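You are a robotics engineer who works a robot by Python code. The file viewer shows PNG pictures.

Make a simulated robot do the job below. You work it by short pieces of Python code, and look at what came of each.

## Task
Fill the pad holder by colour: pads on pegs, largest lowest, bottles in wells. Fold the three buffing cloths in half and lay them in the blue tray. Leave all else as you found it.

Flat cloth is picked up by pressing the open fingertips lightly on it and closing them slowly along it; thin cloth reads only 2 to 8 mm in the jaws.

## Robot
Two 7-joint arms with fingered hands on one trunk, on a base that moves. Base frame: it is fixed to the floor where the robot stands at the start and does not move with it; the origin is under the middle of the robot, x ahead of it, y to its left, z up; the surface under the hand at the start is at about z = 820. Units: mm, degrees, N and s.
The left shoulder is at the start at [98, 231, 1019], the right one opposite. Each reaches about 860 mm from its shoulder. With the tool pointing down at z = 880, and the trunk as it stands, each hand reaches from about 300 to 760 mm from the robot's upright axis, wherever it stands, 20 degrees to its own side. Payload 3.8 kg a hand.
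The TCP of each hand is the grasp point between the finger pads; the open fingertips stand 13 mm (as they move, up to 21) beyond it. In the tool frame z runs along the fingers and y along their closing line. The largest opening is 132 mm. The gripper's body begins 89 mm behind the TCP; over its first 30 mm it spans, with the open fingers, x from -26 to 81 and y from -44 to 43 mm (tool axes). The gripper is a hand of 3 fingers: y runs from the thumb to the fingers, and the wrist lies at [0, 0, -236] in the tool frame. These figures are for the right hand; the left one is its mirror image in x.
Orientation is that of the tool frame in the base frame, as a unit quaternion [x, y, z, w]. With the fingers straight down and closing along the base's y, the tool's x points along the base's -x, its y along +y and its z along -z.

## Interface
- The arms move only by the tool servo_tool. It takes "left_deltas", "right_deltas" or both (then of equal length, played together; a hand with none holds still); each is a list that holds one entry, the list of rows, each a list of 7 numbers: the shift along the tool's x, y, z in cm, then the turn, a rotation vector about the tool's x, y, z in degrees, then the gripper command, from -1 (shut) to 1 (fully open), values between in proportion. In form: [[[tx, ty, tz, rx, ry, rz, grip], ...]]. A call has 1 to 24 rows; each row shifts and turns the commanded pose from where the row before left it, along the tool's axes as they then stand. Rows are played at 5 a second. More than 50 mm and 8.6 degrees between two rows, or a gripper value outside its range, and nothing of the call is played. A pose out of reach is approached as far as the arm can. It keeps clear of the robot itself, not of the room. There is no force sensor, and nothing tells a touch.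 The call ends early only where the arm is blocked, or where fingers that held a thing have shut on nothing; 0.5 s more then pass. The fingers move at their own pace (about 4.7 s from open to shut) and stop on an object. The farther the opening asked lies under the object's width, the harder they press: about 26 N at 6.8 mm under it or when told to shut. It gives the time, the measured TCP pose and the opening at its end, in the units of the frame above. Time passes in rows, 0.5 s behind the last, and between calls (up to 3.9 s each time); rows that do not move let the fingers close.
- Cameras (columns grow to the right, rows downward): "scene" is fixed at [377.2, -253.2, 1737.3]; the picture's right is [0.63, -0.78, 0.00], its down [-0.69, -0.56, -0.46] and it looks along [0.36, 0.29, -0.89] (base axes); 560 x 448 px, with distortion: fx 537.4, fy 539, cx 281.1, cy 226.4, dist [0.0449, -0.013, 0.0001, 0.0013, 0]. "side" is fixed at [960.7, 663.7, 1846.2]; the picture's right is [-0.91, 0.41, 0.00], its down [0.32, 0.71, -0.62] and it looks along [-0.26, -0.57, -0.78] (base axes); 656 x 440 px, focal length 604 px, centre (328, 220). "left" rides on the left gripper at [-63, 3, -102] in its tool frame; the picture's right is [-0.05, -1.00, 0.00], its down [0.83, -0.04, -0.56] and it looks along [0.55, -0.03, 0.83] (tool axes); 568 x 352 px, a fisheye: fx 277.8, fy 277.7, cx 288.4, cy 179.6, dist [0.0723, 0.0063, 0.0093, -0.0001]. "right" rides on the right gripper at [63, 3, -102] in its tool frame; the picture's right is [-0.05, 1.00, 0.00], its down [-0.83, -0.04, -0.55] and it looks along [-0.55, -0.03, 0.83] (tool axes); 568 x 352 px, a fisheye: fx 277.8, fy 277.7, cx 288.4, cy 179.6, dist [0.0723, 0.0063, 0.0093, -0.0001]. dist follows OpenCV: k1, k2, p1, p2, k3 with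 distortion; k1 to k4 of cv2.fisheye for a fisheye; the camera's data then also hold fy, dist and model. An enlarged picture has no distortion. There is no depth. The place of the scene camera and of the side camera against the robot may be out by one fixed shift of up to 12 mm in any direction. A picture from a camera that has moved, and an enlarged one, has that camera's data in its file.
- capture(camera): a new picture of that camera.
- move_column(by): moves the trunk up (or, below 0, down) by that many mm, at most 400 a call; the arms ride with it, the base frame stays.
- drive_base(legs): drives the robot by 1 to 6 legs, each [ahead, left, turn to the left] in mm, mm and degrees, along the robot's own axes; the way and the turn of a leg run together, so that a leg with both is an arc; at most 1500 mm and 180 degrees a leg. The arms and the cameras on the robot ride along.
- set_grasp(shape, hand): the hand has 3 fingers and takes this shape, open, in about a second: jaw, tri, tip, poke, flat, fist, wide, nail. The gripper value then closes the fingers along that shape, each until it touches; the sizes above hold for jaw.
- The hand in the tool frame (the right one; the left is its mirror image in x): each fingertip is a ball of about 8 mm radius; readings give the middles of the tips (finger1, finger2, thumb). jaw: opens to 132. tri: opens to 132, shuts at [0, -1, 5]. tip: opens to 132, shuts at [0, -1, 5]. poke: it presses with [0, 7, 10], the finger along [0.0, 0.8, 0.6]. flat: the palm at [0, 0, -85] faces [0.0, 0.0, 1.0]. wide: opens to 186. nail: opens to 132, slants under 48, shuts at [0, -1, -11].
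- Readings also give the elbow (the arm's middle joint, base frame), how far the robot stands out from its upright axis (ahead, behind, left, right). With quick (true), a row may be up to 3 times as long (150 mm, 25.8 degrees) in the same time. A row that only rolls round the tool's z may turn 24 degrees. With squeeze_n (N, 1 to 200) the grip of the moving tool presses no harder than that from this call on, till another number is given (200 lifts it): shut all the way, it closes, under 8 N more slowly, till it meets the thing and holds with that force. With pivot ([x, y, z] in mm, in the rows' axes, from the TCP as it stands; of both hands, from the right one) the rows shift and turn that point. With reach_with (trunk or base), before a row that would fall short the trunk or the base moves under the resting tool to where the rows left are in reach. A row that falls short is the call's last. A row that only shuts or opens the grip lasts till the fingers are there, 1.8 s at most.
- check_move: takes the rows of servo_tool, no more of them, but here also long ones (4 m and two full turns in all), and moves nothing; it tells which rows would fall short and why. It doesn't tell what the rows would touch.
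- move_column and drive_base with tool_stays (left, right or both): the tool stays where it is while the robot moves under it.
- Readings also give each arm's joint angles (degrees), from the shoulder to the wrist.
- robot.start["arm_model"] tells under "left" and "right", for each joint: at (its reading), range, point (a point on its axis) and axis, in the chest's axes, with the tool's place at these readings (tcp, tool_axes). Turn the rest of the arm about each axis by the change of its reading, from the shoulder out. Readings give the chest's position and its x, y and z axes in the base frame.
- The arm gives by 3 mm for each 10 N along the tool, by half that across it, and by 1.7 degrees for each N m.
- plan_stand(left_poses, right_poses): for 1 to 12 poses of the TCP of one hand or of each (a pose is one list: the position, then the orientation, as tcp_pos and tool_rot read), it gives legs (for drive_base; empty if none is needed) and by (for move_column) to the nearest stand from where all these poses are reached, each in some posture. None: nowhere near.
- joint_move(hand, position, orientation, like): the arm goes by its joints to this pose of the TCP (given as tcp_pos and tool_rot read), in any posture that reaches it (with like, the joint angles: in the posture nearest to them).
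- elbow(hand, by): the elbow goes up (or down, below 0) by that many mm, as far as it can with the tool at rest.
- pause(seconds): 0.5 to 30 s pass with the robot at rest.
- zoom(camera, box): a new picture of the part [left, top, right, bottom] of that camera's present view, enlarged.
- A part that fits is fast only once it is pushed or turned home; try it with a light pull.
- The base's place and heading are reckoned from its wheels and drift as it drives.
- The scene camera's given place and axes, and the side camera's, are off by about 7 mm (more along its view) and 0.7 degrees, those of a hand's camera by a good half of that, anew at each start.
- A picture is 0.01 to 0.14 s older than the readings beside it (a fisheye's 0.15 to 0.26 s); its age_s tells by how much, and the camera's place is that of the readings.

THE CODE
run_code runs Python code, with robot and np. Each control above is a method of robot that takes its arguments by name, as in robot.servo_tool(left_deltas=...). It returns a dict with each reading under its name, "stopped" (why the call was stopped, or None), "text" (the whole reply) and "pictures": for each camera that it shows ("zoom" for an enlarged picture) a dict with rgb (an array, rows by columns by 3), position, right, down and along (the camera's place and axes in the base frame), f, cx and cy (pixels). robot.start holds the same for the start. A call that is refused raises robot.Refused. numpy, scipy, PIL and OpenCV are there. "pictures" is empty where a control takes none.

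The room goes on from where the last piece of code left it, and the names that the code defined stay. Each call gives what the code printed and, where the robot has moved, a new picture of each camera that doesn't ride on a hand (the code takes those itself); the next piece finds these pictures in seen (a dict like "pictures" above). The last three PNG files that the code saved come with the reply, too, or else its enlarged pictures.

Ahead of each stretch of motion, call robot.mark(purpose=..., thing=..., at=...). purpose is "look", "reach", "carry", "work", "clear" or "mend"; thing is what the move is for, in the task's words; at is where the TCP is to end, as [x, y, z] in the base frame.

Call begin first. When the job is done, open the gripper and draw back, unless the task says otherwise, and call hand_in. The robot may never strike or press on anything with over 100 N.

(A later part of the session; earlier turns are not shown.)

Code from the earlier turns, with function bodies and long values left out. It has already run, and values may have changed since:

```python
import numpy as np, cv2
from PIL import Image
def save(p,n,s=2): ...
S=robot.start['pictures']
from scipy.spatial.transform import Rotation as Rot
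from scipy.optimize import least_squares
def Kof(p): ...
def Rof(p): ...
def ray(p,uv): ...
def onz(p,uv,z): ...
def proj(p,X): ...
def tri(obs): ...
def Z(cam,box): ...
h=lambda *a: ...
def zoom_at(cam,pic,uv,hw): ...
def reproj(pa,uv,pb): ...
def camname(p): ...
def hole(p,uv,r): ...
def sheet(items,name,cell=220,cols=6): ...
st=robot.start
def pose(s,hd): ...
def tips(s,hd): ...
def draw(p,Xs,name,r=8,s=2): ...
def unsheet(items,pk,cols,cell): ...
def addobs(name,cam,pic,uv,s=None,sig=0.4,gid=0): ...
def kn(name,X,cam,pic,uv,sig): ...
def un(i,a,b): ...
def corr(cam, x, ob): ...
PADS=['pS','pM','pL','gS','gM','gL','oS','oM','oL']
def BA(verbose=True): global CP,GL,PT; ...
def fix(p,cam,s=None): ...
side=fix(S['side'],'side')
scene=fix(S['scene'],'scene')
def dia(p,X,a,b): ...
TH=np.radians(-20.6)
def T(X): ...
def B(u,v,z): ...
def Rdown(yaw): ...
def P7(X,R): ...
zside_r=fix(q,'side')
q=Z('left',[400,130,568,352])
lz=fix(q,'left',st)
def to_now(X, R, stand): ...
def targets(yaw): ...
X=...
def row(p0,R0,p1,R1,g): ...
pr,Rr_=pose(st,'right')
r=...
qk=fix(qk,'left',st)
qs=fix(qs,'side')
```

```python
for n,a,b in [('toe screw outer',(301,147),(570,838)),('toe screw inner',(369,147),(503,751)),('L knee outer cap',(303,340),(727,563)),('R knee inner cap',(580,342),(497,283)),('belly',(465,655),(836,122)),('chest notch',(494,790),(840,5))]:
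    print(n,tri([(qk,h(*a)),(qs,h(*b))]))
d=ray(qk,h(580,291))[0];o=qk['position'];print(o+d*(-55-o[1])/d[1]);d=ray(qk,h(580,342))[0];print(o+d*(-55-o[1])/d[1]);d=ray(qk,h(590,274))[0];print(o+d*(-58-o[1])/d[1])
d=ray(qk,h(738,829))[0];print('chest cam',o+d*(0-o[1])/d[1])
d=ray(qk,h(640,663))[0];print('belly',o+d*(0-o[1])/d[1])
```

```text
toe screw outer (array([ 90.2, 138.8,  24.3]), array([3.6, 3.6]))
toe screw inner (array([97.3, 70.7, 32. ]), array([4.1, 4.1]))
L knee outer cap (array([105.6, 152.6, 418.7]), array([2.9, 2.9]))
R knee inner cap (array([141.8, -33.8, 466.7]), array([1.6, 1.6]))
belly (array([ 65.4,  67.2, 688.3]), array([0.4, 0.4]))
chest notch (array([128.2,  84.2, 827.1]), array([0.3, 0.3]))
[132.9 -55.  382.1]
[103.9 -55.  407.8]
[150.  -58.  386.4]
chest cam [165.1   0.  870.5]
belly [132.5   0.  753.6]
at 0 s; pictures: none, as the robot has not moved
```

```python
stand=(140,250,40)
def chk(stand,ts):
    for k,X,R in ts:
        X2,R2=to_now(X,R,stand)
        r=robot.check_move(right_deltas=[[row(pr,Rr_,X2,R2,1)]])
        print(k,X2,r['text'][:130].split('|')[0].split('\n')[0])
for yaw in (35,-30):
    print('yaw',yaw); chk(stand,targets(yaw)+[('oL',np.r_[PT['oL'][:2],833],Rdown(yaw))])
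print('lid',T(tri([(side,(178,377)),(scene,(313,98))])[0]),T(tri([(side,(310,367)),(scene,(222,148))])[0]),T(tri([(side,(122,316)),(scene,(338,0))])[0]))
```

```text
yaw 35
gM [ 375.  -737.9  833. ] every row is in reach
pM [ 510.6 -576.4  833. ] every row is in reach
pL [ 621.3 -410.8  833. ] every row is in reach
pS [ 638.2 -337.5  833. ] every row is in reach
gS [ 505.3 -231.9  833. ] every row is in reach
gMup [ 375.  -737.9  950. ] every row is in reach
tipPup [ 242.3 -639.9  950. ] every row is in reach
bG [ 576.9 -523.4  990. ] every row is in reach
bO [ 444.5 -674.9  990. ] every row is in reach
wP [ 301.1 -689.9  990. ] right hand would fall short: row 1 (row 1: joint 1, 6 at its end (1 is at the shoulder); short by 250.0 mm and 2.0 degrees; anothe
oL [ 403.8 -392.2  833. ] every row is in reach
yaw -30
gM [ 375.  -737.9  833. ] every row is in reach
pM [ 510.6 -576.4  833. ] every row is in reach
pL [ 621.3 -410.8  833. ] every row is in reach
pS [ 638.2 -337.5  833. ] every row is in reach
gS [ 505.3 -231.9  833. ] right hand would fall short: row 1 (row 1: joint 1, 7 at its end (1 is at the shoulder); short by 78.0 mm and 27.0 degrees; anothe
gMup [ 375.  -737.9  950. ] every row is in reach
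tipPup [ 242.3 -639.9  950. ] every row is in reach
bG [ 576.9 -523.4  990. ] every row is in reach
bO [ 444.5 -674.9  990. ] every row is in reach
wP [ 301.1 -689.9  990. ] right hand would fall short: row 1 (row 1: joint 1, 6 at its end (1 is at the shoulder); short by 250.0 mm and 33.0 degrees; anoth
oL [ 403.8 -392.2  833. ] right hand would fall short: row 1 (row 1: joint 1, 7 at its end (1 is at the shoulder); short by 118.0 mm and 27.0 degrees; anoth
lid [891.  494.5 865.9] [668.7 487.9 856.3] [ 928.4  498.  1086.2]
at 0 s; pictures: scene, side
```

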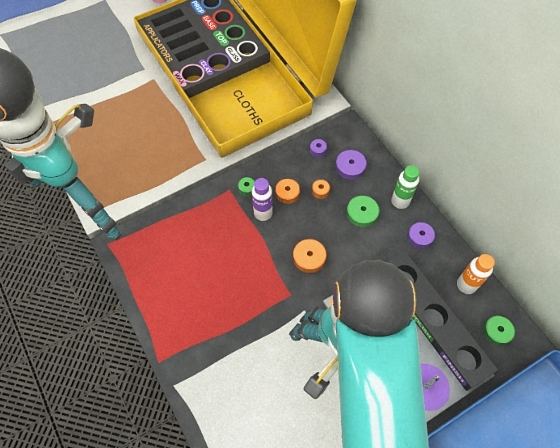

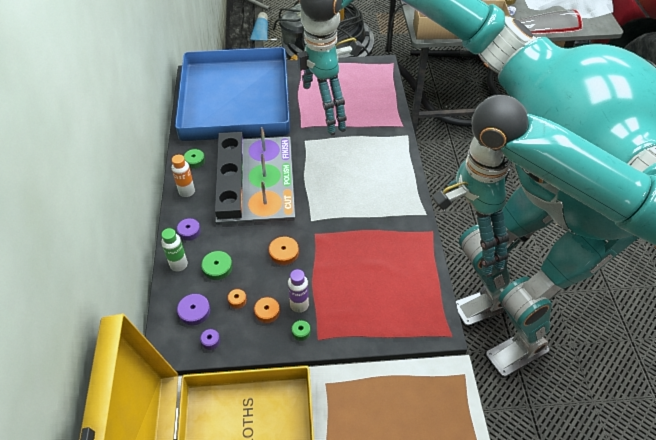

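```python
from scipy.spatial.transform import Slerp
def chkpath(stand,wps,hand='right',s0=None):
    p,R=pose(s0 or st,hand); rows=[]
    for X,Rw in wps:
        X2,R2=to_now(X,Rw,stand) if stand else (X,Rw)
        rows.append(row(p,R,X2,R2,1)); p,R=X2,R2
    return robot.check_move(**{hand+'_deltas':[rows]})['text'][:400].split('\n')[0]
at=lambda k,z:np.r_[PT[k][:2],z]
for stand in [(140,250,40),(140,220,35)]:
  for yaw in (35,60):
    R=Rdown(yaw)
    print(stand,yaw,chkpath(stand,[(at('oL',833),R),(at('tipO',940),R),(at('tipO',845),R),(at('pL',940),R),(at('pL',833),R),(at('pL',945),R),(at('tipP',945),R),(at('tipP',845),R),(at('tipP',945),R),(at('gM',833),R)]))
    print(stand,yaw,chkpath(stand,[(at('oL',833),R),(at('bP',905),R),(at('bP',965),R),(at('wP',965),R),(at('wP',915),R),(at('wP',980),R),(at('bG',980),R),(at('bG',905),R),(at('wG',965),R)]))
# clearance for each pick against its neighbours
RAD={k:{'L':31,'M':24,'S':18}[k[1]] for k in PADS}; RAD.update(bP=18,bG=18,bO=18)
def clearance(k,yaw,others,extra=20):
    R=Rdown(yaw);a=RAD[k]+extra/2+9;c=PT[k]
    pts=[c+R.apply(t) for t in ([12,a,0],[-12,a,0],[0,-a,0],[12,a+8,0],[-12,a+8,0],[0,-a-8,0])]
    m=(99,'')
    for o in others:
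        if o==k: continue
        for p in pts: m=min(m,(np.linalg.norm(p[:2]-PT[o][:2])-RAD[o]-10,o))
        if o[0]=='b':
            for t in (20,40,60,75): m=min(m,(np.linalg.norm((c+R.apply([t,0,0]))[:2]-PT[o][:2])-18-(18 if t>30 else 10),o+'cam'))
    for p in pts:
        t=T(p); m=min(m,(972-t[0]-10,'wall'))
        if -130<t[1]<135: m=min(m,(abs(t[0]-817.5)-28-10,'block'))
        if t[1]<0: m=min(m,(t[1]+147-10,'tray'))
    return m
order=['oL','gL','pL','oM','gM','pM','oS','gS','pS']
for i,k in enumerate(order):
    print(k,[(y,round(clearance(k,y,order[i:]+['bP','bG','bO'])[0]),clearance(k,y,order[i:]+['bP','bG','bO'])[1]) for y in (-15,0,15,30,45,60,75,90,120)])
```

```text
(140, 250, 40) 35 every row is in reach
(140, 250, 40) 35 every row is in reach
(140, 250, 40) 60 every row is in reach
(140, 250, 40) 60 every row is in reach
(140, 220, 35) 35 every row is in reach
(140, 220, 35) 35 every row is in reach
(140, 220, 35) 60 every row is in reach
(140, 220, 35) 60 every row is in reach
oL [(-15, 46, 'bP'), (0, 42, 'bP'), (15, 43, 'bP'), (30, 43, 'bP'), (45, 50, 'bP'), (60, 61, 'bP'), (75, 50, 'gL'), (90, 42, 'gL'), (120, 46, 'gL')]
gL [(-15, 8, 'pL'), (0, 10, 'pL'), (15, 5, 'oS'), (30, 7, 'oS'), (45, 6, 'oS'), (60, 5, 'bG'), (75, -4, 'bG'), (90, -2, 'bG'), (120, 25, 'bG')]
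pL [(-15, 11, 'pS'), (0, -4, 'pS'), (15, -12, 'pS'), (30, -9, 'pS'), (45, -11, 'pS'), (60, 1, 'pS'), (75, 4, 'oS'), (90, -2, 'oS'), (120, -1, 'oS')]
oM [(-15, -8, 'bPcam'), (0, -24, 'bPcam'), (15, -30, 'bPcam'), (30, -15, 'bPcam'), (45, -5, 'oS'), (60, -14, 'oS'), (75, -11, 'bP'), (90, -17, 'bP'), (120, -15, 'bP')]
gM [(-15, 14, 'bO'), (0, 14, 'bO'), (15, 15, 'bO'), (30, 13, 'block'), (45, 5, 'block'), (60, -1, 'block'), (75, -3, 'block'), (90, -2, 'block'), (120, -1, 'block')]
pM [(-15, 6, 'bG'), (0, 5, 'bG'), (15, 8, 'bG'), (30, 18, 'bG'), (45, 22, 'wall'), (60, 14, 'wall'), (75, 9, 'wall'), (90, -2, 'block'), (120, -2, 'block')]
oS [(-15, 12, 'bPcam'), (0, 13, 'bPcam'), (15, 25, 'bPcam'), (30, 42, 'bPcam'), (45, 52, 'bP'), (60, 47, 'bP'), (75, 48, 'bP'), (90, 47, 'bP'), (120, 34, 'pS')]
gS [(-15, -6, 'bP'), (0, -12, 'bP'), (15, -7, 'bP'), (30, 3, 'bP'), (45, 8, 'bPcam'), (60, -4, 'bPcam'), (75, -19, 'bPcam'), (90, -35, 'bPcam'), (120, -5, 'bPcam')]
pS [(-15, 91, 'wall'), (0, 79, 'bPcam'), (15, 71, 'bPcam'), (30, 72, 'bPcam'), (45, 81, 'bPcam'), (60, 76, 'wall'), (75, 71, 'wall'), (90, 70, 'wall'), (120, 76, 'wall')]
at 0 s; pictures: scene, side
```

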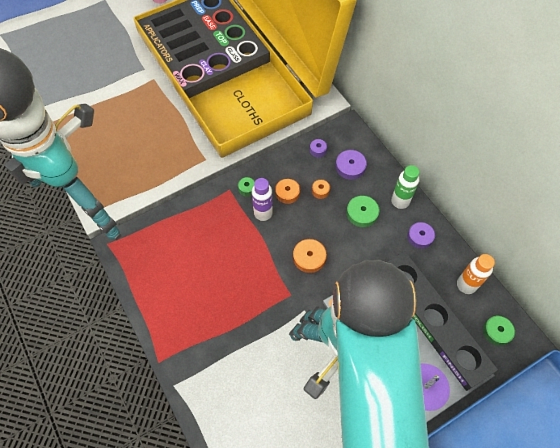

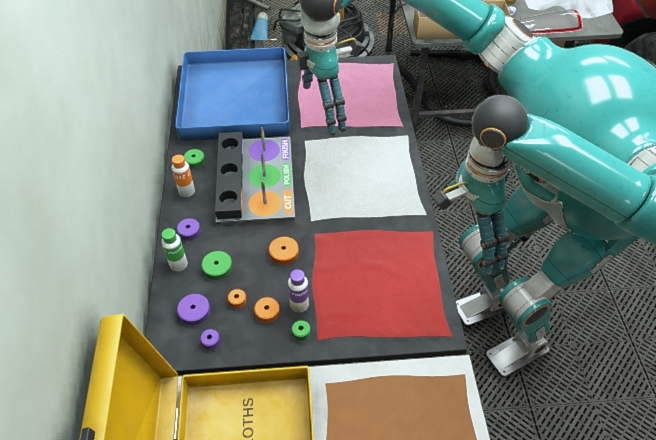

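```python
def leg_to(s,stand,off=(0,0,0)):
    x,y,a=s['robot x, y, heading']; b=B(stand[0],stand[1],0)[:2]; hd=np.degrees(TH)+stand[2]
    d=Rot.from_euler('z',-a,degrees=True).apply([b[0]-x,b[1]-y,0])[:2]; th=np.radians(hd-a)
    if abs(th)<1e-6: return [float(d[0]),float(d[1]),0.]
    Vm=np.array([[np.sin(th),-(1-np.cos(th))],[1-np.cos(th),np.sin(th)]])/th
    t=np.linalg.solve(Vm,d); return [float(t[0]),float(t[1]),float(np.degrees(th))]
stand=(140,238,38)
leg=leg_to(st,stand);print(leg)
robot.mark(purpose='reach',thing='large orange pad',at=[float(v) for v in at('oL',833)])
cur=robot.drive_base(legs=[leg]);print(cur['text'])
print(T([*cur['robot x, y, heading'][:2],0]))
pr1=robot.capture(camera='right')['pictures']['right'];save(pr1,'a.png')
```

```text
[241.69585018821127, 139.3317873144294, 17.599999999999998]
clock: 2.3
left_tcp_pos: [630.2, 524.4, 1061.6]
left_tool_rot: [-0.154, 0.988, 0.0, -0.003]
left_grip_width: 131.8
left_shape: jaw
left_fingertips: [[-12.5, 74.5, 5.7], [12.0, 74.2, 5.1], [0.1, -75.2, 3.8]]
left_joint angles: [158.5, 71.5, -92.9, 86.7, -57.6, 107.2, -39.6]
left_elbow: [381.9, 653.9, 1196.0]
right_tcp_pos: [824.3, 136.0, 1023.9]
right_tool_rot: [-0.152, 0.988, 0.0, -0.002]
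right_grip_width: 131.8
right_shape: jaw
right_fingertips: [[12.0, 73.9, 4.7], [-12.6, 74.3, 5.3], [0.2, -75.4, 3.9]]
right_joint angles: [154.1, 66.7, -98.6, 75.2, -61.2, 102.3, 130.2]
right_elbow: [649.0, -92.9, 1183.9]
trunk travel left (down, up): [-300.0, 181.0]
robot x, y, heading: [220.6, 172.7, 17.7]
stands out: [620.0, 290.0, 480.0, 460.0]
chest position: [269.3, 190.3, 1001.9]
chest axes: [[0.8025, 0.259, -0.5375], [-0.3072, 0.9516, -0.0002], [0.5114, 0.1652, 0.8433]]
[145.7 239.3   0. ]
at 2 s; pictures: scene, side, a.png
```

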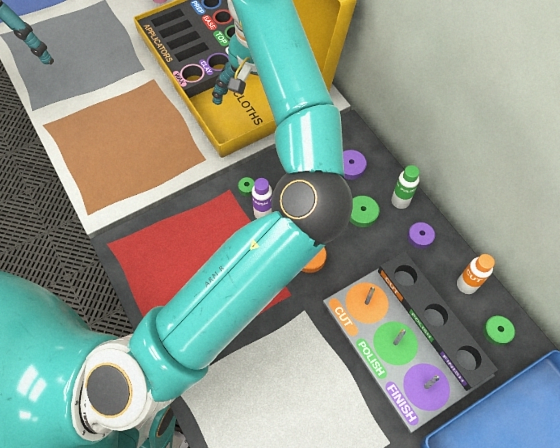

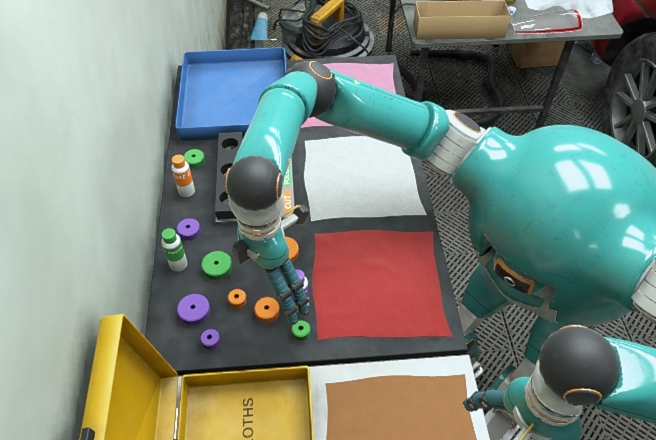

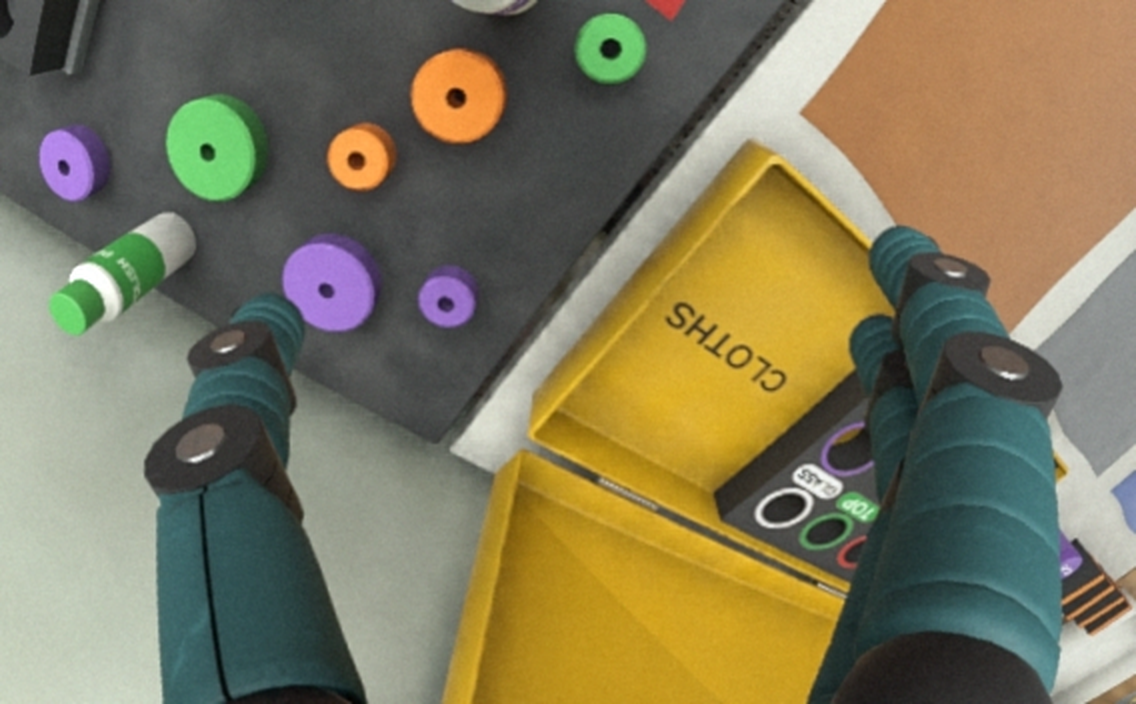

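```python
OFF=np.zeros(3)   # world = told + OFF
def cap(cam): return robot.capture(camera=cam)['pictures'][cam]
def worldpic(p,cam,s,off=None):
    q=fix(p,cam,s)
    if cam in('left','right'): q['position']=q['position']+(OFF if off is None else off)
    return q
def find_hole(cam,s,X,pic=None,guess=None,hw=None):
    pic=pic or cap(cam); w=worldpic(pic,cam,s)
    u0=proj(w,X) if guess is None else np.array(guess,float)
    dist=np.linalg.norm(X-w['position']); rpx=5.6*pic['f']/dist
    if guess is None:
        g=cv2.GaussianBlur(pic['rgb'].astype(float).max(2),(0,0),max(0.7,rpx*0.5)); g2=cv2.GaussianBlur(pic['rgb'].astype(float).max(2),(0,0),max(1.5,rpx*1.3))
        yy,xx=np.mgrid[:g.shape[0],:g.shape[1]]; sc=np.where(np.hypot(xx-u0[0],yy-u0[1])<rpx*2.0,g-g2,1e9)
        u0=np.array(np.unravel_index(sc.argmin(),sc.shape)[::-1],float)
    q=zoom_at(cam,pic,u0,hw or int(max(36,rpx*3.5))); u=reproj(pic,u0,q); r=5.6*q['f']/dist/max(0.5,ray(pic,u0)[0]@pic['along'])**1.5
    u,e=hole(q,u,r*1.05)
    return q,u,r,e
def pnp(obs,s,hand='right',sr=0.6):
    # obs: (pic,uv,X). Finds the shift (and small turn about the TCP) from told to world.
    p,R=pose(s,hand); O=[(fix(q,hand,s),u,X) for q,u,X in obs]; O=[(q['position'],ray(q,u)[0],X) for q,u,X in O]
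    def f(x):
        dR=Rot.from_rotvec(np.radians(x[3:])); r=[]
        for o,d,X in O: r+=list(np.cross(X-(p+x[:3]+dR.apply(o-p)),dR.apply(d))/0.3)
        return np.r_[r,(x[:3]-OFF)/10,x[3:]/sr]
    so=least_squares(f,np.r_[OFF,0,0,0],loss='soft_l1')
    return so.x,np.linalg.norm(f(so.x)[:-6].reshape(-1,3),axis=1)*0.3
obs=[];items=[]
for k,g in dict(pM=(63,166),gL=(207,151),oS=(355,160),oM=(456,97),gS=(610,48),pL=(326,290),pS=(445,303)).items():
    q,u,r,e=find_hole('right',cur,PT[k],pr1,h(*g)); obs.append((q,u,PT[k]));items.append((q,u,3*r,k))
x,res=pnp(obs,cur,sr=2);print(np.round(x,2).tolist(),res)
sheet(items,'a.png',cols=7,cell=160)
LOG=[(cur,obs)]
q=Z('scene',[310,250,510,430]);save(q,'b.png');zh=q
```

```text
[1.2, -1.56, -0.39, 0.09, -0.08, -0.29] [0.  0.  0.  0.  0.  0.1 0.1]
at 2 s; pictures: a.png, b.png
```

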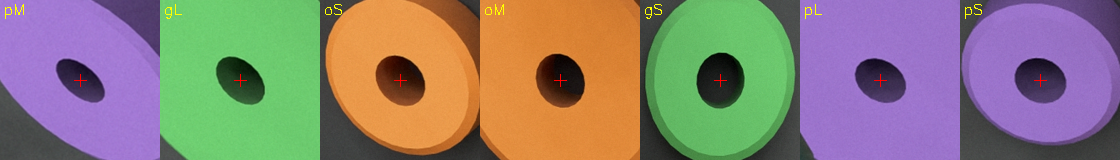

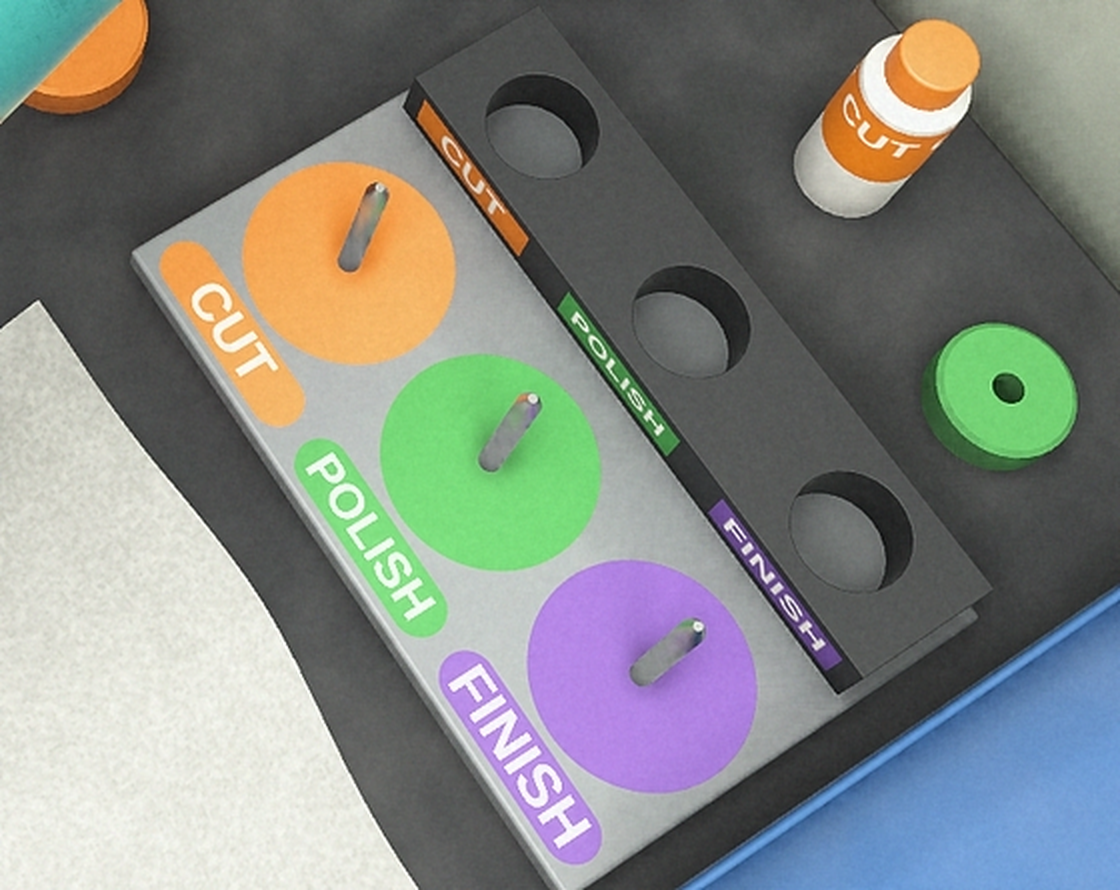

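```python
OFF=x[:3].copy()
def G(w): return float(np.clip(w/66-1,-1,1))
GR={'left':1.0,'right':1.0}
def dense(pts,rad):
    pts=[np.array(p,float) for p in pts]; out=[pts[0]]; par=[0.]
    def seg(a,b,pa,pb):
        for t in np.linspace(0,1,31)[1:]: out.append(a+(b-a)*t);par.append(pa+(pb-pa)*t)
    for i in range(1,len(pts)-1):
        a,b,c=pts[i-1],pts[i],pts[i+1]; la=max(np.linalg.norm(b-a),1e-6);lc=max(np.linalg.norm(c-b),1e-6)
        r=rad[i-1] if np.ndim(rad) else rad
        ra=min(r,la*(0.5 if i>1 else 0.8));rc=min(r,lc*(0.5 if i<len(pts)-2 else 0.8))
        A=b+(a-b)*ra/la;C=b+(c-b)*rc/lc;pa=i-ra/la;pc=i+rc/lc
        seg(out[-1],A,par[-1],pa)
        for t in np.linspace(0,1,21)[1:]:
            out.append((1-t)**2*A+2*t*(1-t)*b+t*t*C);par.append((1-t)**2*pa+2*t*(1-t)*i+t*t*pc)
    seg(out[-1],pts[-1],par[-1],len(pts)-1)
    return np.array(out),np.array(par)
def plan(hand,wps,rad=40,v=42,vend=14,v0=16,s=None,n=None,start=None):
    # wps: (told pos, Rot or None, opening or None)
    p,R=start or pose(s or cur,hand); P=[p];Rs=[R];gs=[GR[hand]]
    for X,Rw,w in wps: P.append(np.array(X,float));Rs.append(Rw if Rw is not None else Rs[-1]);gs.append(G(w) if w is not None else gs[-1])
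    D,par=dense(P,rad); par=np.clip(par,0,len(P)-1); RR=Slerp(np.arange(len(P)),Rot.concatenate(Rs))(par)
    ds=np.linalg.norm(np.diff(D,axis=0),axis=1); da=np.degrees((RR[:-1].inv()*RR[1:]).magnitude())
    ds=np.maximum(np.maximum(ds,da*v/7.5),1e-6); sl=np.r_[0,np.cumsum(ds)];L=sl[-1]; sm=(sl[1:]+sl[:-1])/2
    acc=14
    vel=np.minimum(v,np.minimum(np.sqrt(min(v0,v)**2*0.4+2*acc*sm),np.sqrt(min(vend,v)**2*0.4+2*min(acc,vend*0.8)*(L-sm))))
    t=np.r_[0,np.cumsum(ds/vel)]; N=n or max(1,int(np.ceil(t[-1])))
    tt=np.linspace(0,t[-1],N+1)[1:]; pp=np.interp(tt,t,par)
    Xs=np.stack([np.interp(tt,t,D[:,i]) for i in range(3)],1); Rn=Slerp(np.arange(len(P)),Rot.concatenate(Rs))(pp)
    rows=[];lp,lR=p,R
    for i in range(N):
        g=gs[int(min(len(P)-1,np.ceil(pp[i]-1e-6)))]
        rows.append([float(a) for a in row(lp,lR,Xs[i],Rn[i],g)]); lp,lR=Xs[i],Rn[i]
    return rows,(lp,lR)
def report(hand,goal=None):
    p,R=pose(cur,hand)
    msg=f"{hand} t={cur['clock']} world(uvz)={T(p+OFF)} open={cur[hand+'_grip_width']} tips={cur[hand+'_fingertips']} j={cur[hand+'_joint angles']} stopped={cur['stopped']}"
    if goal: msg+=f" err={p-goal[0]} {np.degrees((goal[1].inv()*R).magnitude()):.2f}deg"
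    print(msg)
def play(hand,rows,**kw):
    global cur
    for i in range(0,len(rows),24):
        cur=robot.servo_tool(**{hand+'_deltas':[rows[i:i+24]]},**kw)
        if cur['stopped']: print('STOPPED',cur['text']); break
    GR[hand]=rows[-1][6]
def go(hand,wps,pre=[],post=[],kw={},**k):
    rows,goal=plan(hand,wps,**k); rows=pre+rows+post
    c=robot.check_move(**{hand+'_deltas':[rows[:24]]})
    if 'every row is in reach' not in c['text']: print(c['text']); raise RuntimeError('not in reach')
    play(hand,rows,**kw); report(hand,goal); return goal
def mark(pu,th,X): robot.mark(purpose=pu,thing=th,at=[float(round(v,1)) for v in X])
told=lambda X:np.array(X,float)-OFF
R38=Rdown(38)
g=go('right',[(told(B(706,222,985)),R38,86),(told(at('oL',878)),None,None)],rad=50)
print(cur['text'])
pr2=cap('right');draw(worldpic(pr2,'right',cur),[PT['oL'],*(tips(cur,'right')+OFF)],'a.png',r=8)
sd=cap('side');q=zoom_at('side',sd,proj(side,at('oL',880)),60);draw(fix(q,'side'),tips(cur,'right')+OFF,'b.png')
```

```text
right t=4.8 world(uvz)=[704.2 212.5 877.9] open=85.3 tips=[[11.7, 50.4, 5.7], [-12.4, 51.1, 5.8], [0.0, -51.8, 3.7]] j=[144.1, 108.2, -100.6, 119.5, -72.8, 91.6, 129.8] stopped=None err=[ 0.4 -0.1 -0.1] 0.15deg
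clock: 4.8
left_tcp_pos: [630.3, 524.6, 1061.7]
left_tool_rot: [-0.155, 0.988, -0.001, -0.003]
left_grip_width: 131.8
left_shape: jaw
left_fingertips: [[-12.5, 74.5, 5.7], [12.0, 74.2, 5.1], [0.1, -75.2, 3.8]]
left_joint angles: [158.5, 71.6, -92.9, 86.7, -57.6, 107.2, -39.6]
left_elbow: [381.9, 655.1, 1196.0]
right_tcp_pos: [732.7, -47.3, 878.3]
right_tool_rot: [-0.152, 0.988, 0.0, -0.001]
right_grip_width: 85.3
right_shape: jaw
right_fingertips: [[11.7, 50.4, 5.7], [-12.4, 51.1, 5.8], [0.0, -51.8, 3.7]]
right_joint angles: [144.1, 108.2, -100.6, 119.5, -72.8, 91.6, 129.8]
right_elbow: [549.1, -282.1, 1098.1]
right joints allow a turn about the tool's z of: [40.0, -300.0]
trunk travel left (down, up): [-300.0, 181.0]
robot x, y, heading: [220.9, 173.0, 17.7]
stands out: [590.0, 290.0, 480.0, 610.0]
chest position: [269.5, 190.4, 1001.9]
chest axes: [[0.8026, 0.2592, -0.5373], [-0.3073, 0.9516, 0.0], [0.5113, 0.1651, 0.8434]]
at 5 s; pictures: scene, side, a.png, b.png
```

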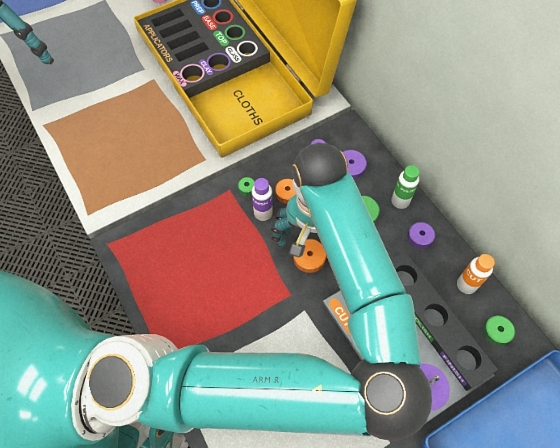

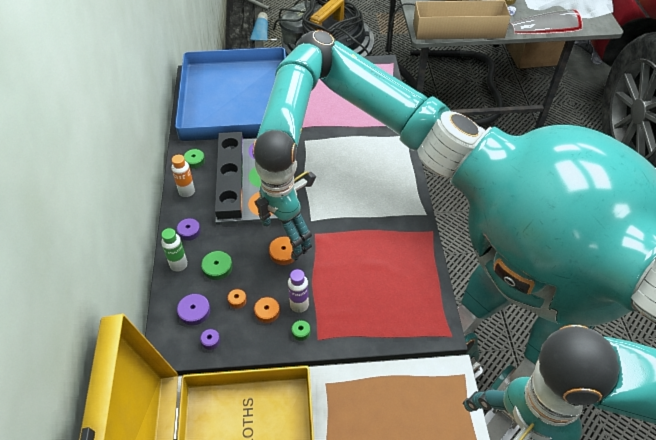

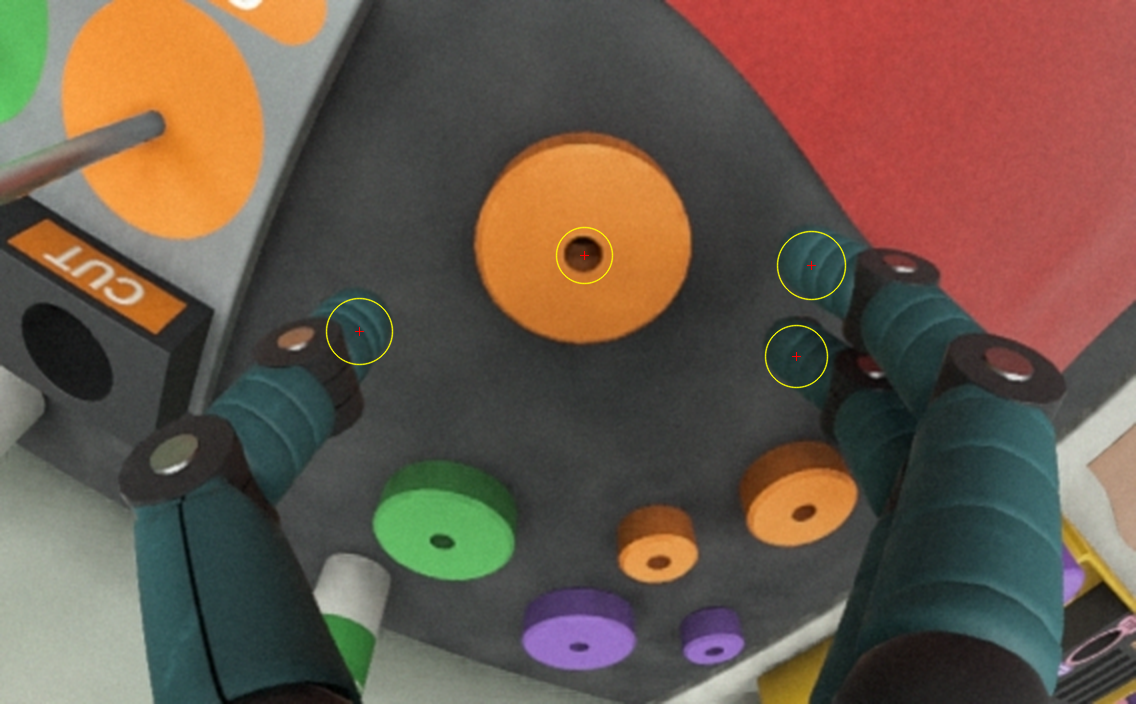

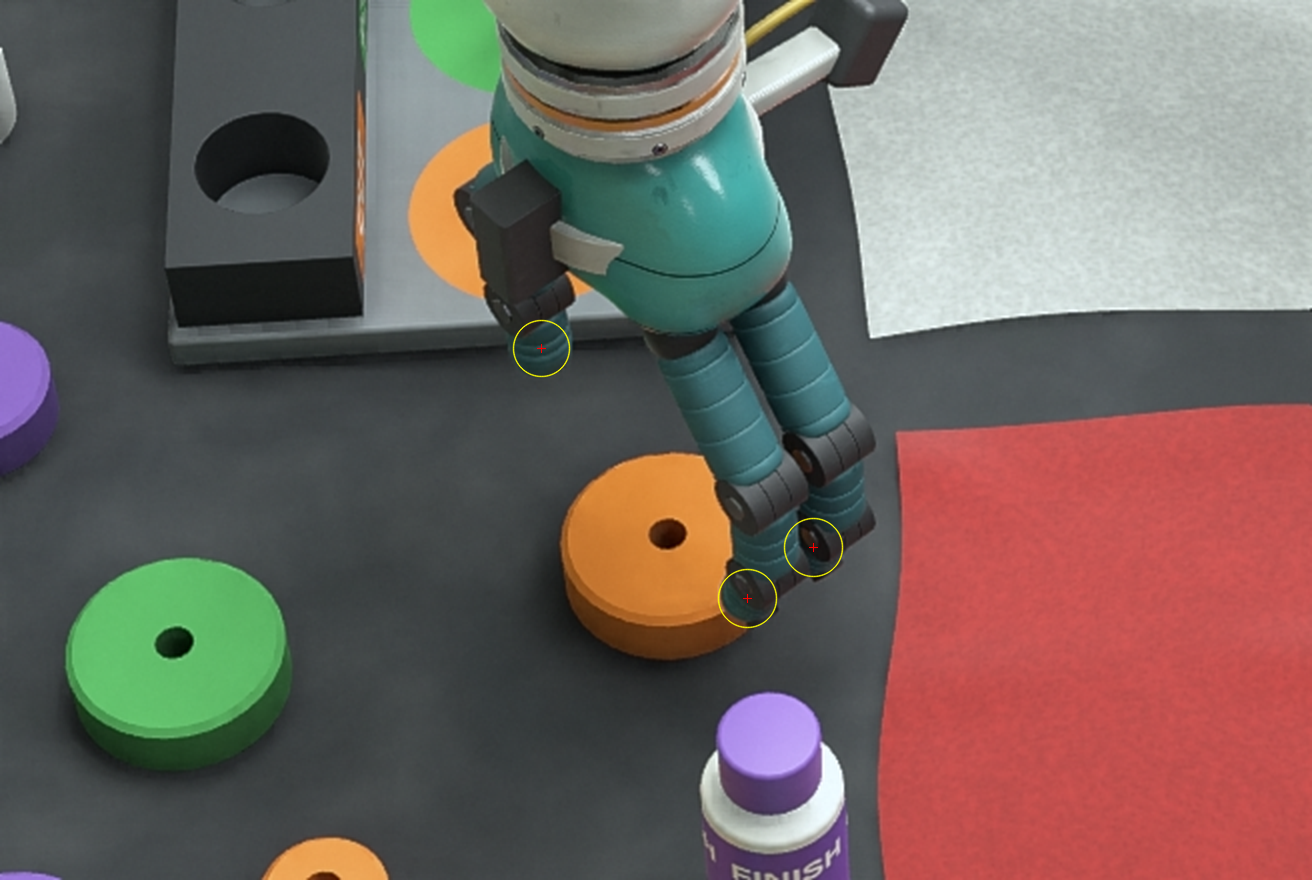

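```python
def in_tool(pic,s,uv,axis,val,hand='right'):
    w=fix(pic,hand,s);p,R=pose(s,hand);o=R.inv().apply(w['position']-p);d=R.inv().apply(ray(w,uv)[0])
    return o+d*(val-o[axis])/d[axis]
for nm,pic,s,pts in [('132',S['right'],st,[(227,341,10),(203,443,11),(953,266,22),(1005,360,23)]),('85',pr2,cur,[(297,337,10),(175,454,11),(900,263,22),(1008,358,23)])]:
    print(nm,[in_tool(pic,s,h(a,b),0,xx) for a,b,xx in pts])
sq=fix(q,'side');p,R=pose(cur,'right')
def side_tool(uv,axis,val):
    o=R.inv().apply(sq['position']-p-OFF);d=R.inv().apply(ray(sq,uv)[0]);return o+d*(val-o[axis])/d[axis]
print('side hubs',side_tool(h(733,507),0,-23),side_tool(h(740,585),0,-22),side_tool(h(501,310),0,-10))
print('box',[side_tool(h(*a),1,3) for a in[(478,210),(497,290),(560,270),(555,190)]],'cam',[side_tool(h(*a),1,12) for a in[(835,85),(872,85),(905,10)]])
obs=[];items=[]
for k in ['oL','gL','oS','oM','pL','pS']:
    q,u,r,e=find_hole('right',cur,PT[k],pr2); obs.append((q,u,PT[k]));items.append((q,u,3*r,k))
x,res=pnp(obs,cur,sr=2);print(np.round(x,2).tolist(),res)
sheet(items,'a.png',cols=7,cell=160);LOG.append((cur,obs))
```

```text
132 [array([ 10. , -72.6, -15.5]), array([ 11. , -58.1, -47.4]), array([ 22. ,  69.2, -17.4]), array([ 23. ,  57.2, -49.3])]
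85 [array([ 10. , -56.2, -14.8]), array([ 11. , -62.4, -49.7]), array([ 22. ,  58.5, -15.7]), array([ 23. ,  58.5, -48.4])]
side hubs [-23.   62.4 -56.1] [-22.   61.4 -19.8] [-10.  -53.7 -19.7]
box [array([ -48.6,    3. , -142.4]), array([ -46.4,    3. , -109.7]), array([ -27. ,    3. , -101.6]), array([ -25.6,    3. , -131.6])] cam [array([  58.4,   12. , -114.5]), array([  70.9,   12. , -105. ]), array([  82.9,   12. , -124.9])]
[1.22, -1.49, 1.62, -0.46, 0.72, -0.28] [ 0.4  0.3  0.3  0.4  1.2 11.2]
at 5 s; pictures: a.png
```

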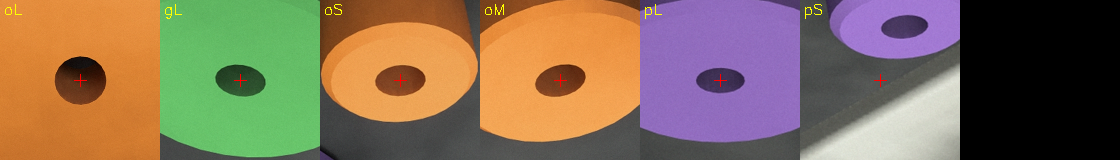

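```python
x,res=pnp(obs[:5],cur,sr=2);print(np.round(x,2).tolist(),res);LOG[-1]=(cur,obs[:5])
OFF=x[:3].copy()
def shut(n=1): return [[0,0,0,0,0,0,-1.]]*n
g=go('right',[(told(at('oL',835)),R38,76)],v=25,vend=8,post=shut(1),kw=dict(squeeze_n=10))
pr3=cap('right');draw(worldpic(pr3,'right',cur),[PT['oL'],*(tips(cur,'right')+OFF)],'a.png',r=8)
sd=cap('side');q=zoom_at('side',sd,proj(side,at('oL',850)),45);draw(fix(q,'side'),tips(cur,'right')+OFF,'b.png')
```

```text
[1.19, -1.65, -0.6, 0.04, -0.02, -0.33] [0. 0. 0. 0. 0.]
right t=7.5 world(uvz)=[703.8 212.6 835.5] open=49.7 tips=[[11.5, 32.0, 4.3], [-11.9, 32.9, 4.6], [0.4, -34.1, 4.4]] j=[138.7, 108.2, -102.7, 121.8, -76.5, 84.8, 130.3] stopped=None err=[0.1 0.1 0.5] 0.15deg
at 7 s; pictures: scene, side, a.png, b.png
```

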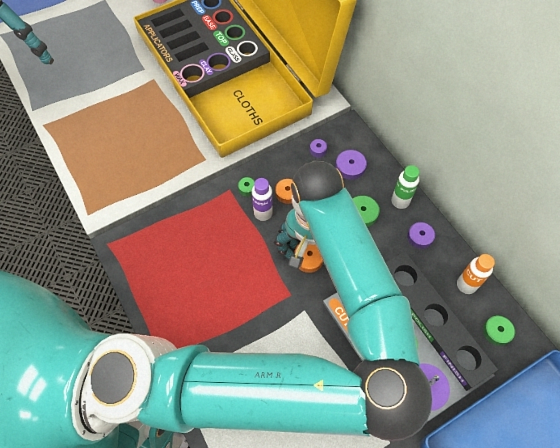

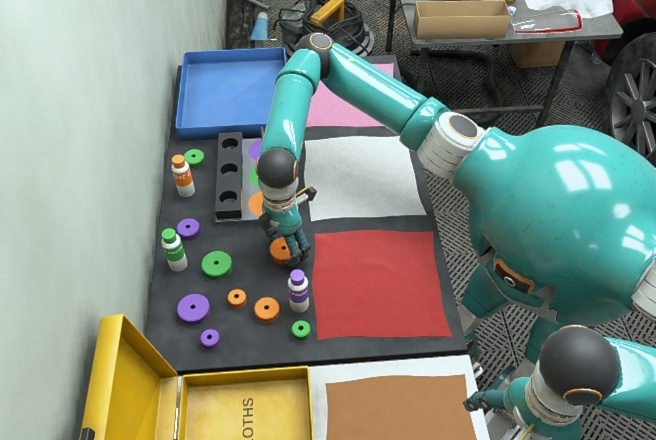

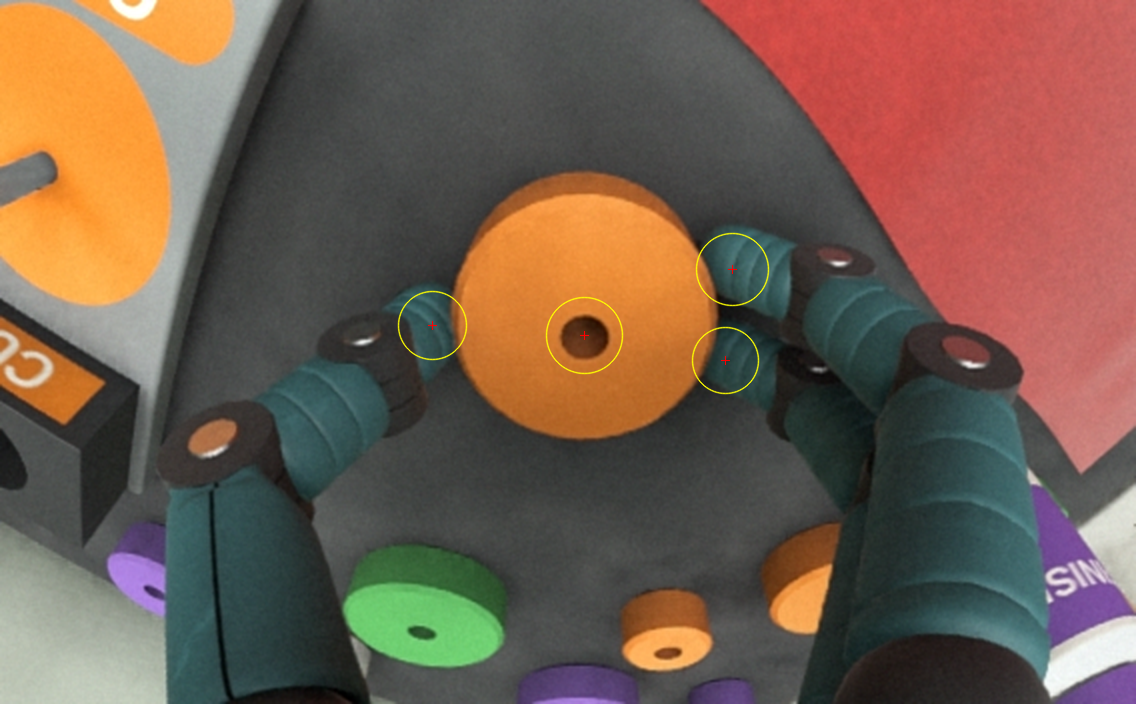

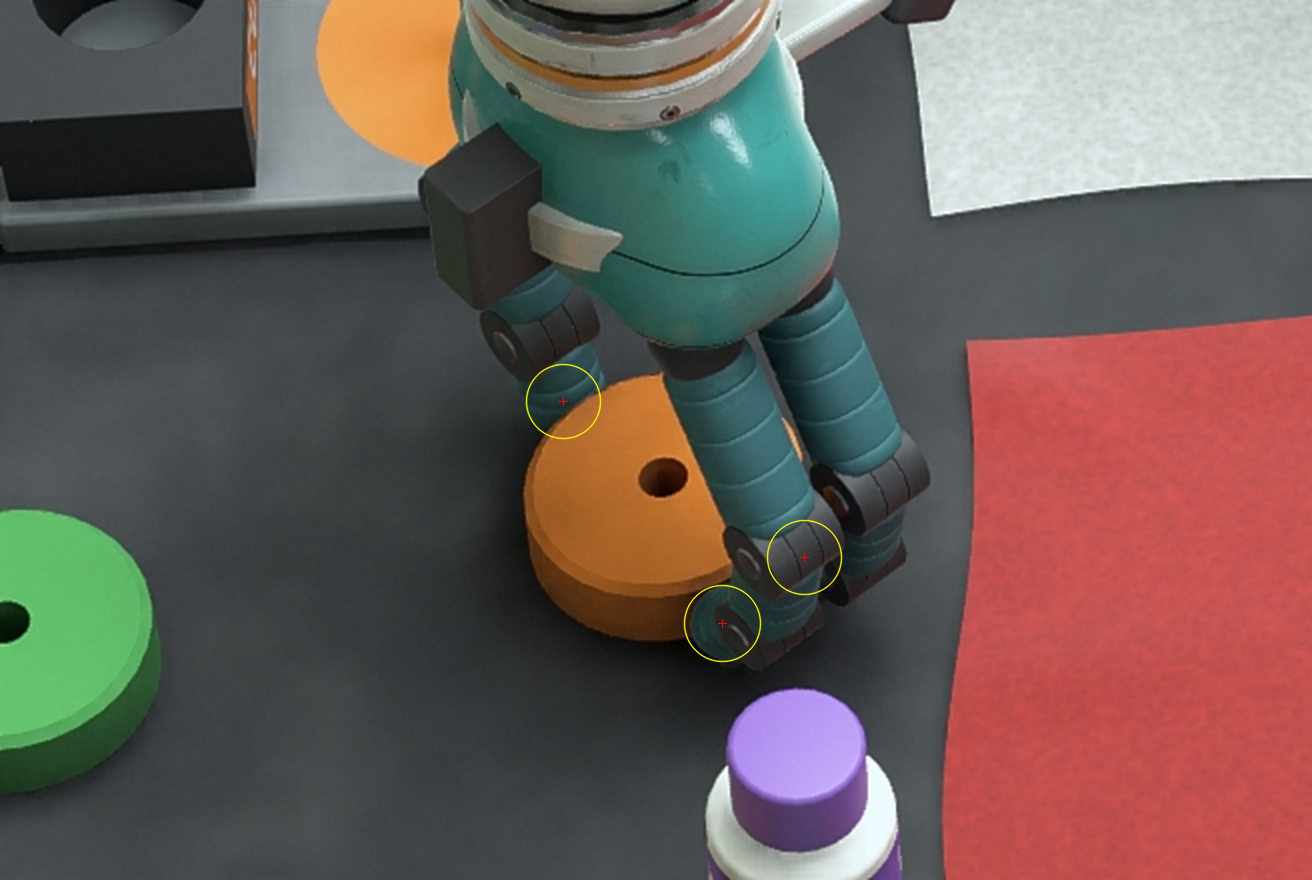

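```python
q=Z('right',[200,70,380,235]);w=worldpic(q,'right',cur)
def ring(im,p,c,r,s=2,col=(255,255,0)):
    t=np.linspace(0,2*np.pi,90);u=(proj(p,c+r*np.c_[np.cos(t),np.sin(t),0*t])+0.5)*s-0.5
    cv2.polylines(im,[np.round(u*16).astype(np.int32)],True,col,1,cv2.LINE_AA,4)
im=draw(w,[],None)
ring(im,w,PT['oL'],29);ring(im,w,PT['oL']-[0,0,2],31);ring(im,w,PT['oL']-[0,0,18],31);ring(im,w,PT['oL'],5.5)
Image.fromarray(im).save('a.png')
```

```text
at 7 s; pictures: a.png
```

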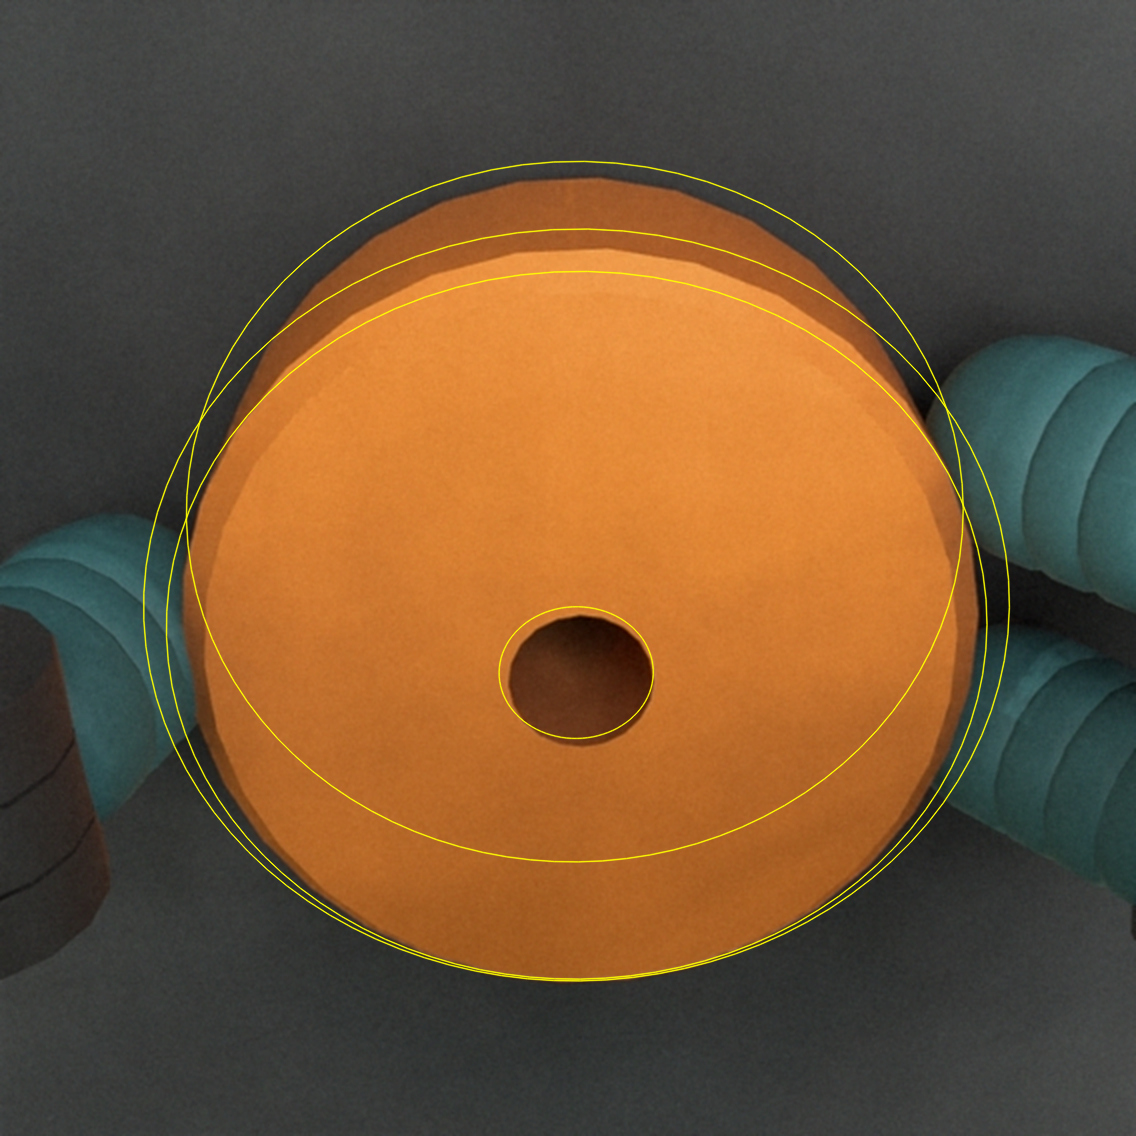

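```python
mark('carry','large orange pad',told(at('tipO',847)))
g=go('right',[(told(at('oL',940)),None,None),(told(at('tipO',932)),None,None)],rad=60,kw=dict(squeeze_n=6))
pr4=cap('right');draw(worldpic(pr4,'right',cur),[PT['tipG'],PT['tipP'],PT['gM'],PT['pM'],PT['wO'],PT['wG'],PT['bO']],'a.png',r=3)
sd=cap('side');q=zoom_at('side',sd,proj(side,at('tipO',915)),30);draw(fix(q,'side'),[PT['tipO'],at('tipO',934.7),at('tipO',914.5)],'b.png',r=1)
sc=cap('scene');q=zoom_at('scene',sc,proj(scene,at('tipO',915)),36);draw(fix(q,'scene'),[PT['tipO'],at('tipO',934.7),at('tipO',914.5)],'c.png',r=1)
```

```text
right t=9.5 world(uvz)=[739.1  83.  931.8] open=45.4 tips=[[12.0, 28.8, 4.8], [-11.9, 30.4, 5.4], [0.6, -32.3, 4.4]] j=[141.4, 124.0, -89.2, 110.3, -73.6, 106.7, 108.4] stopped=None err=[-1.4 -0.8 -0.2] 0.50deg
at 9 s; pictures: scene, side, a.png, b.png, c.png
```

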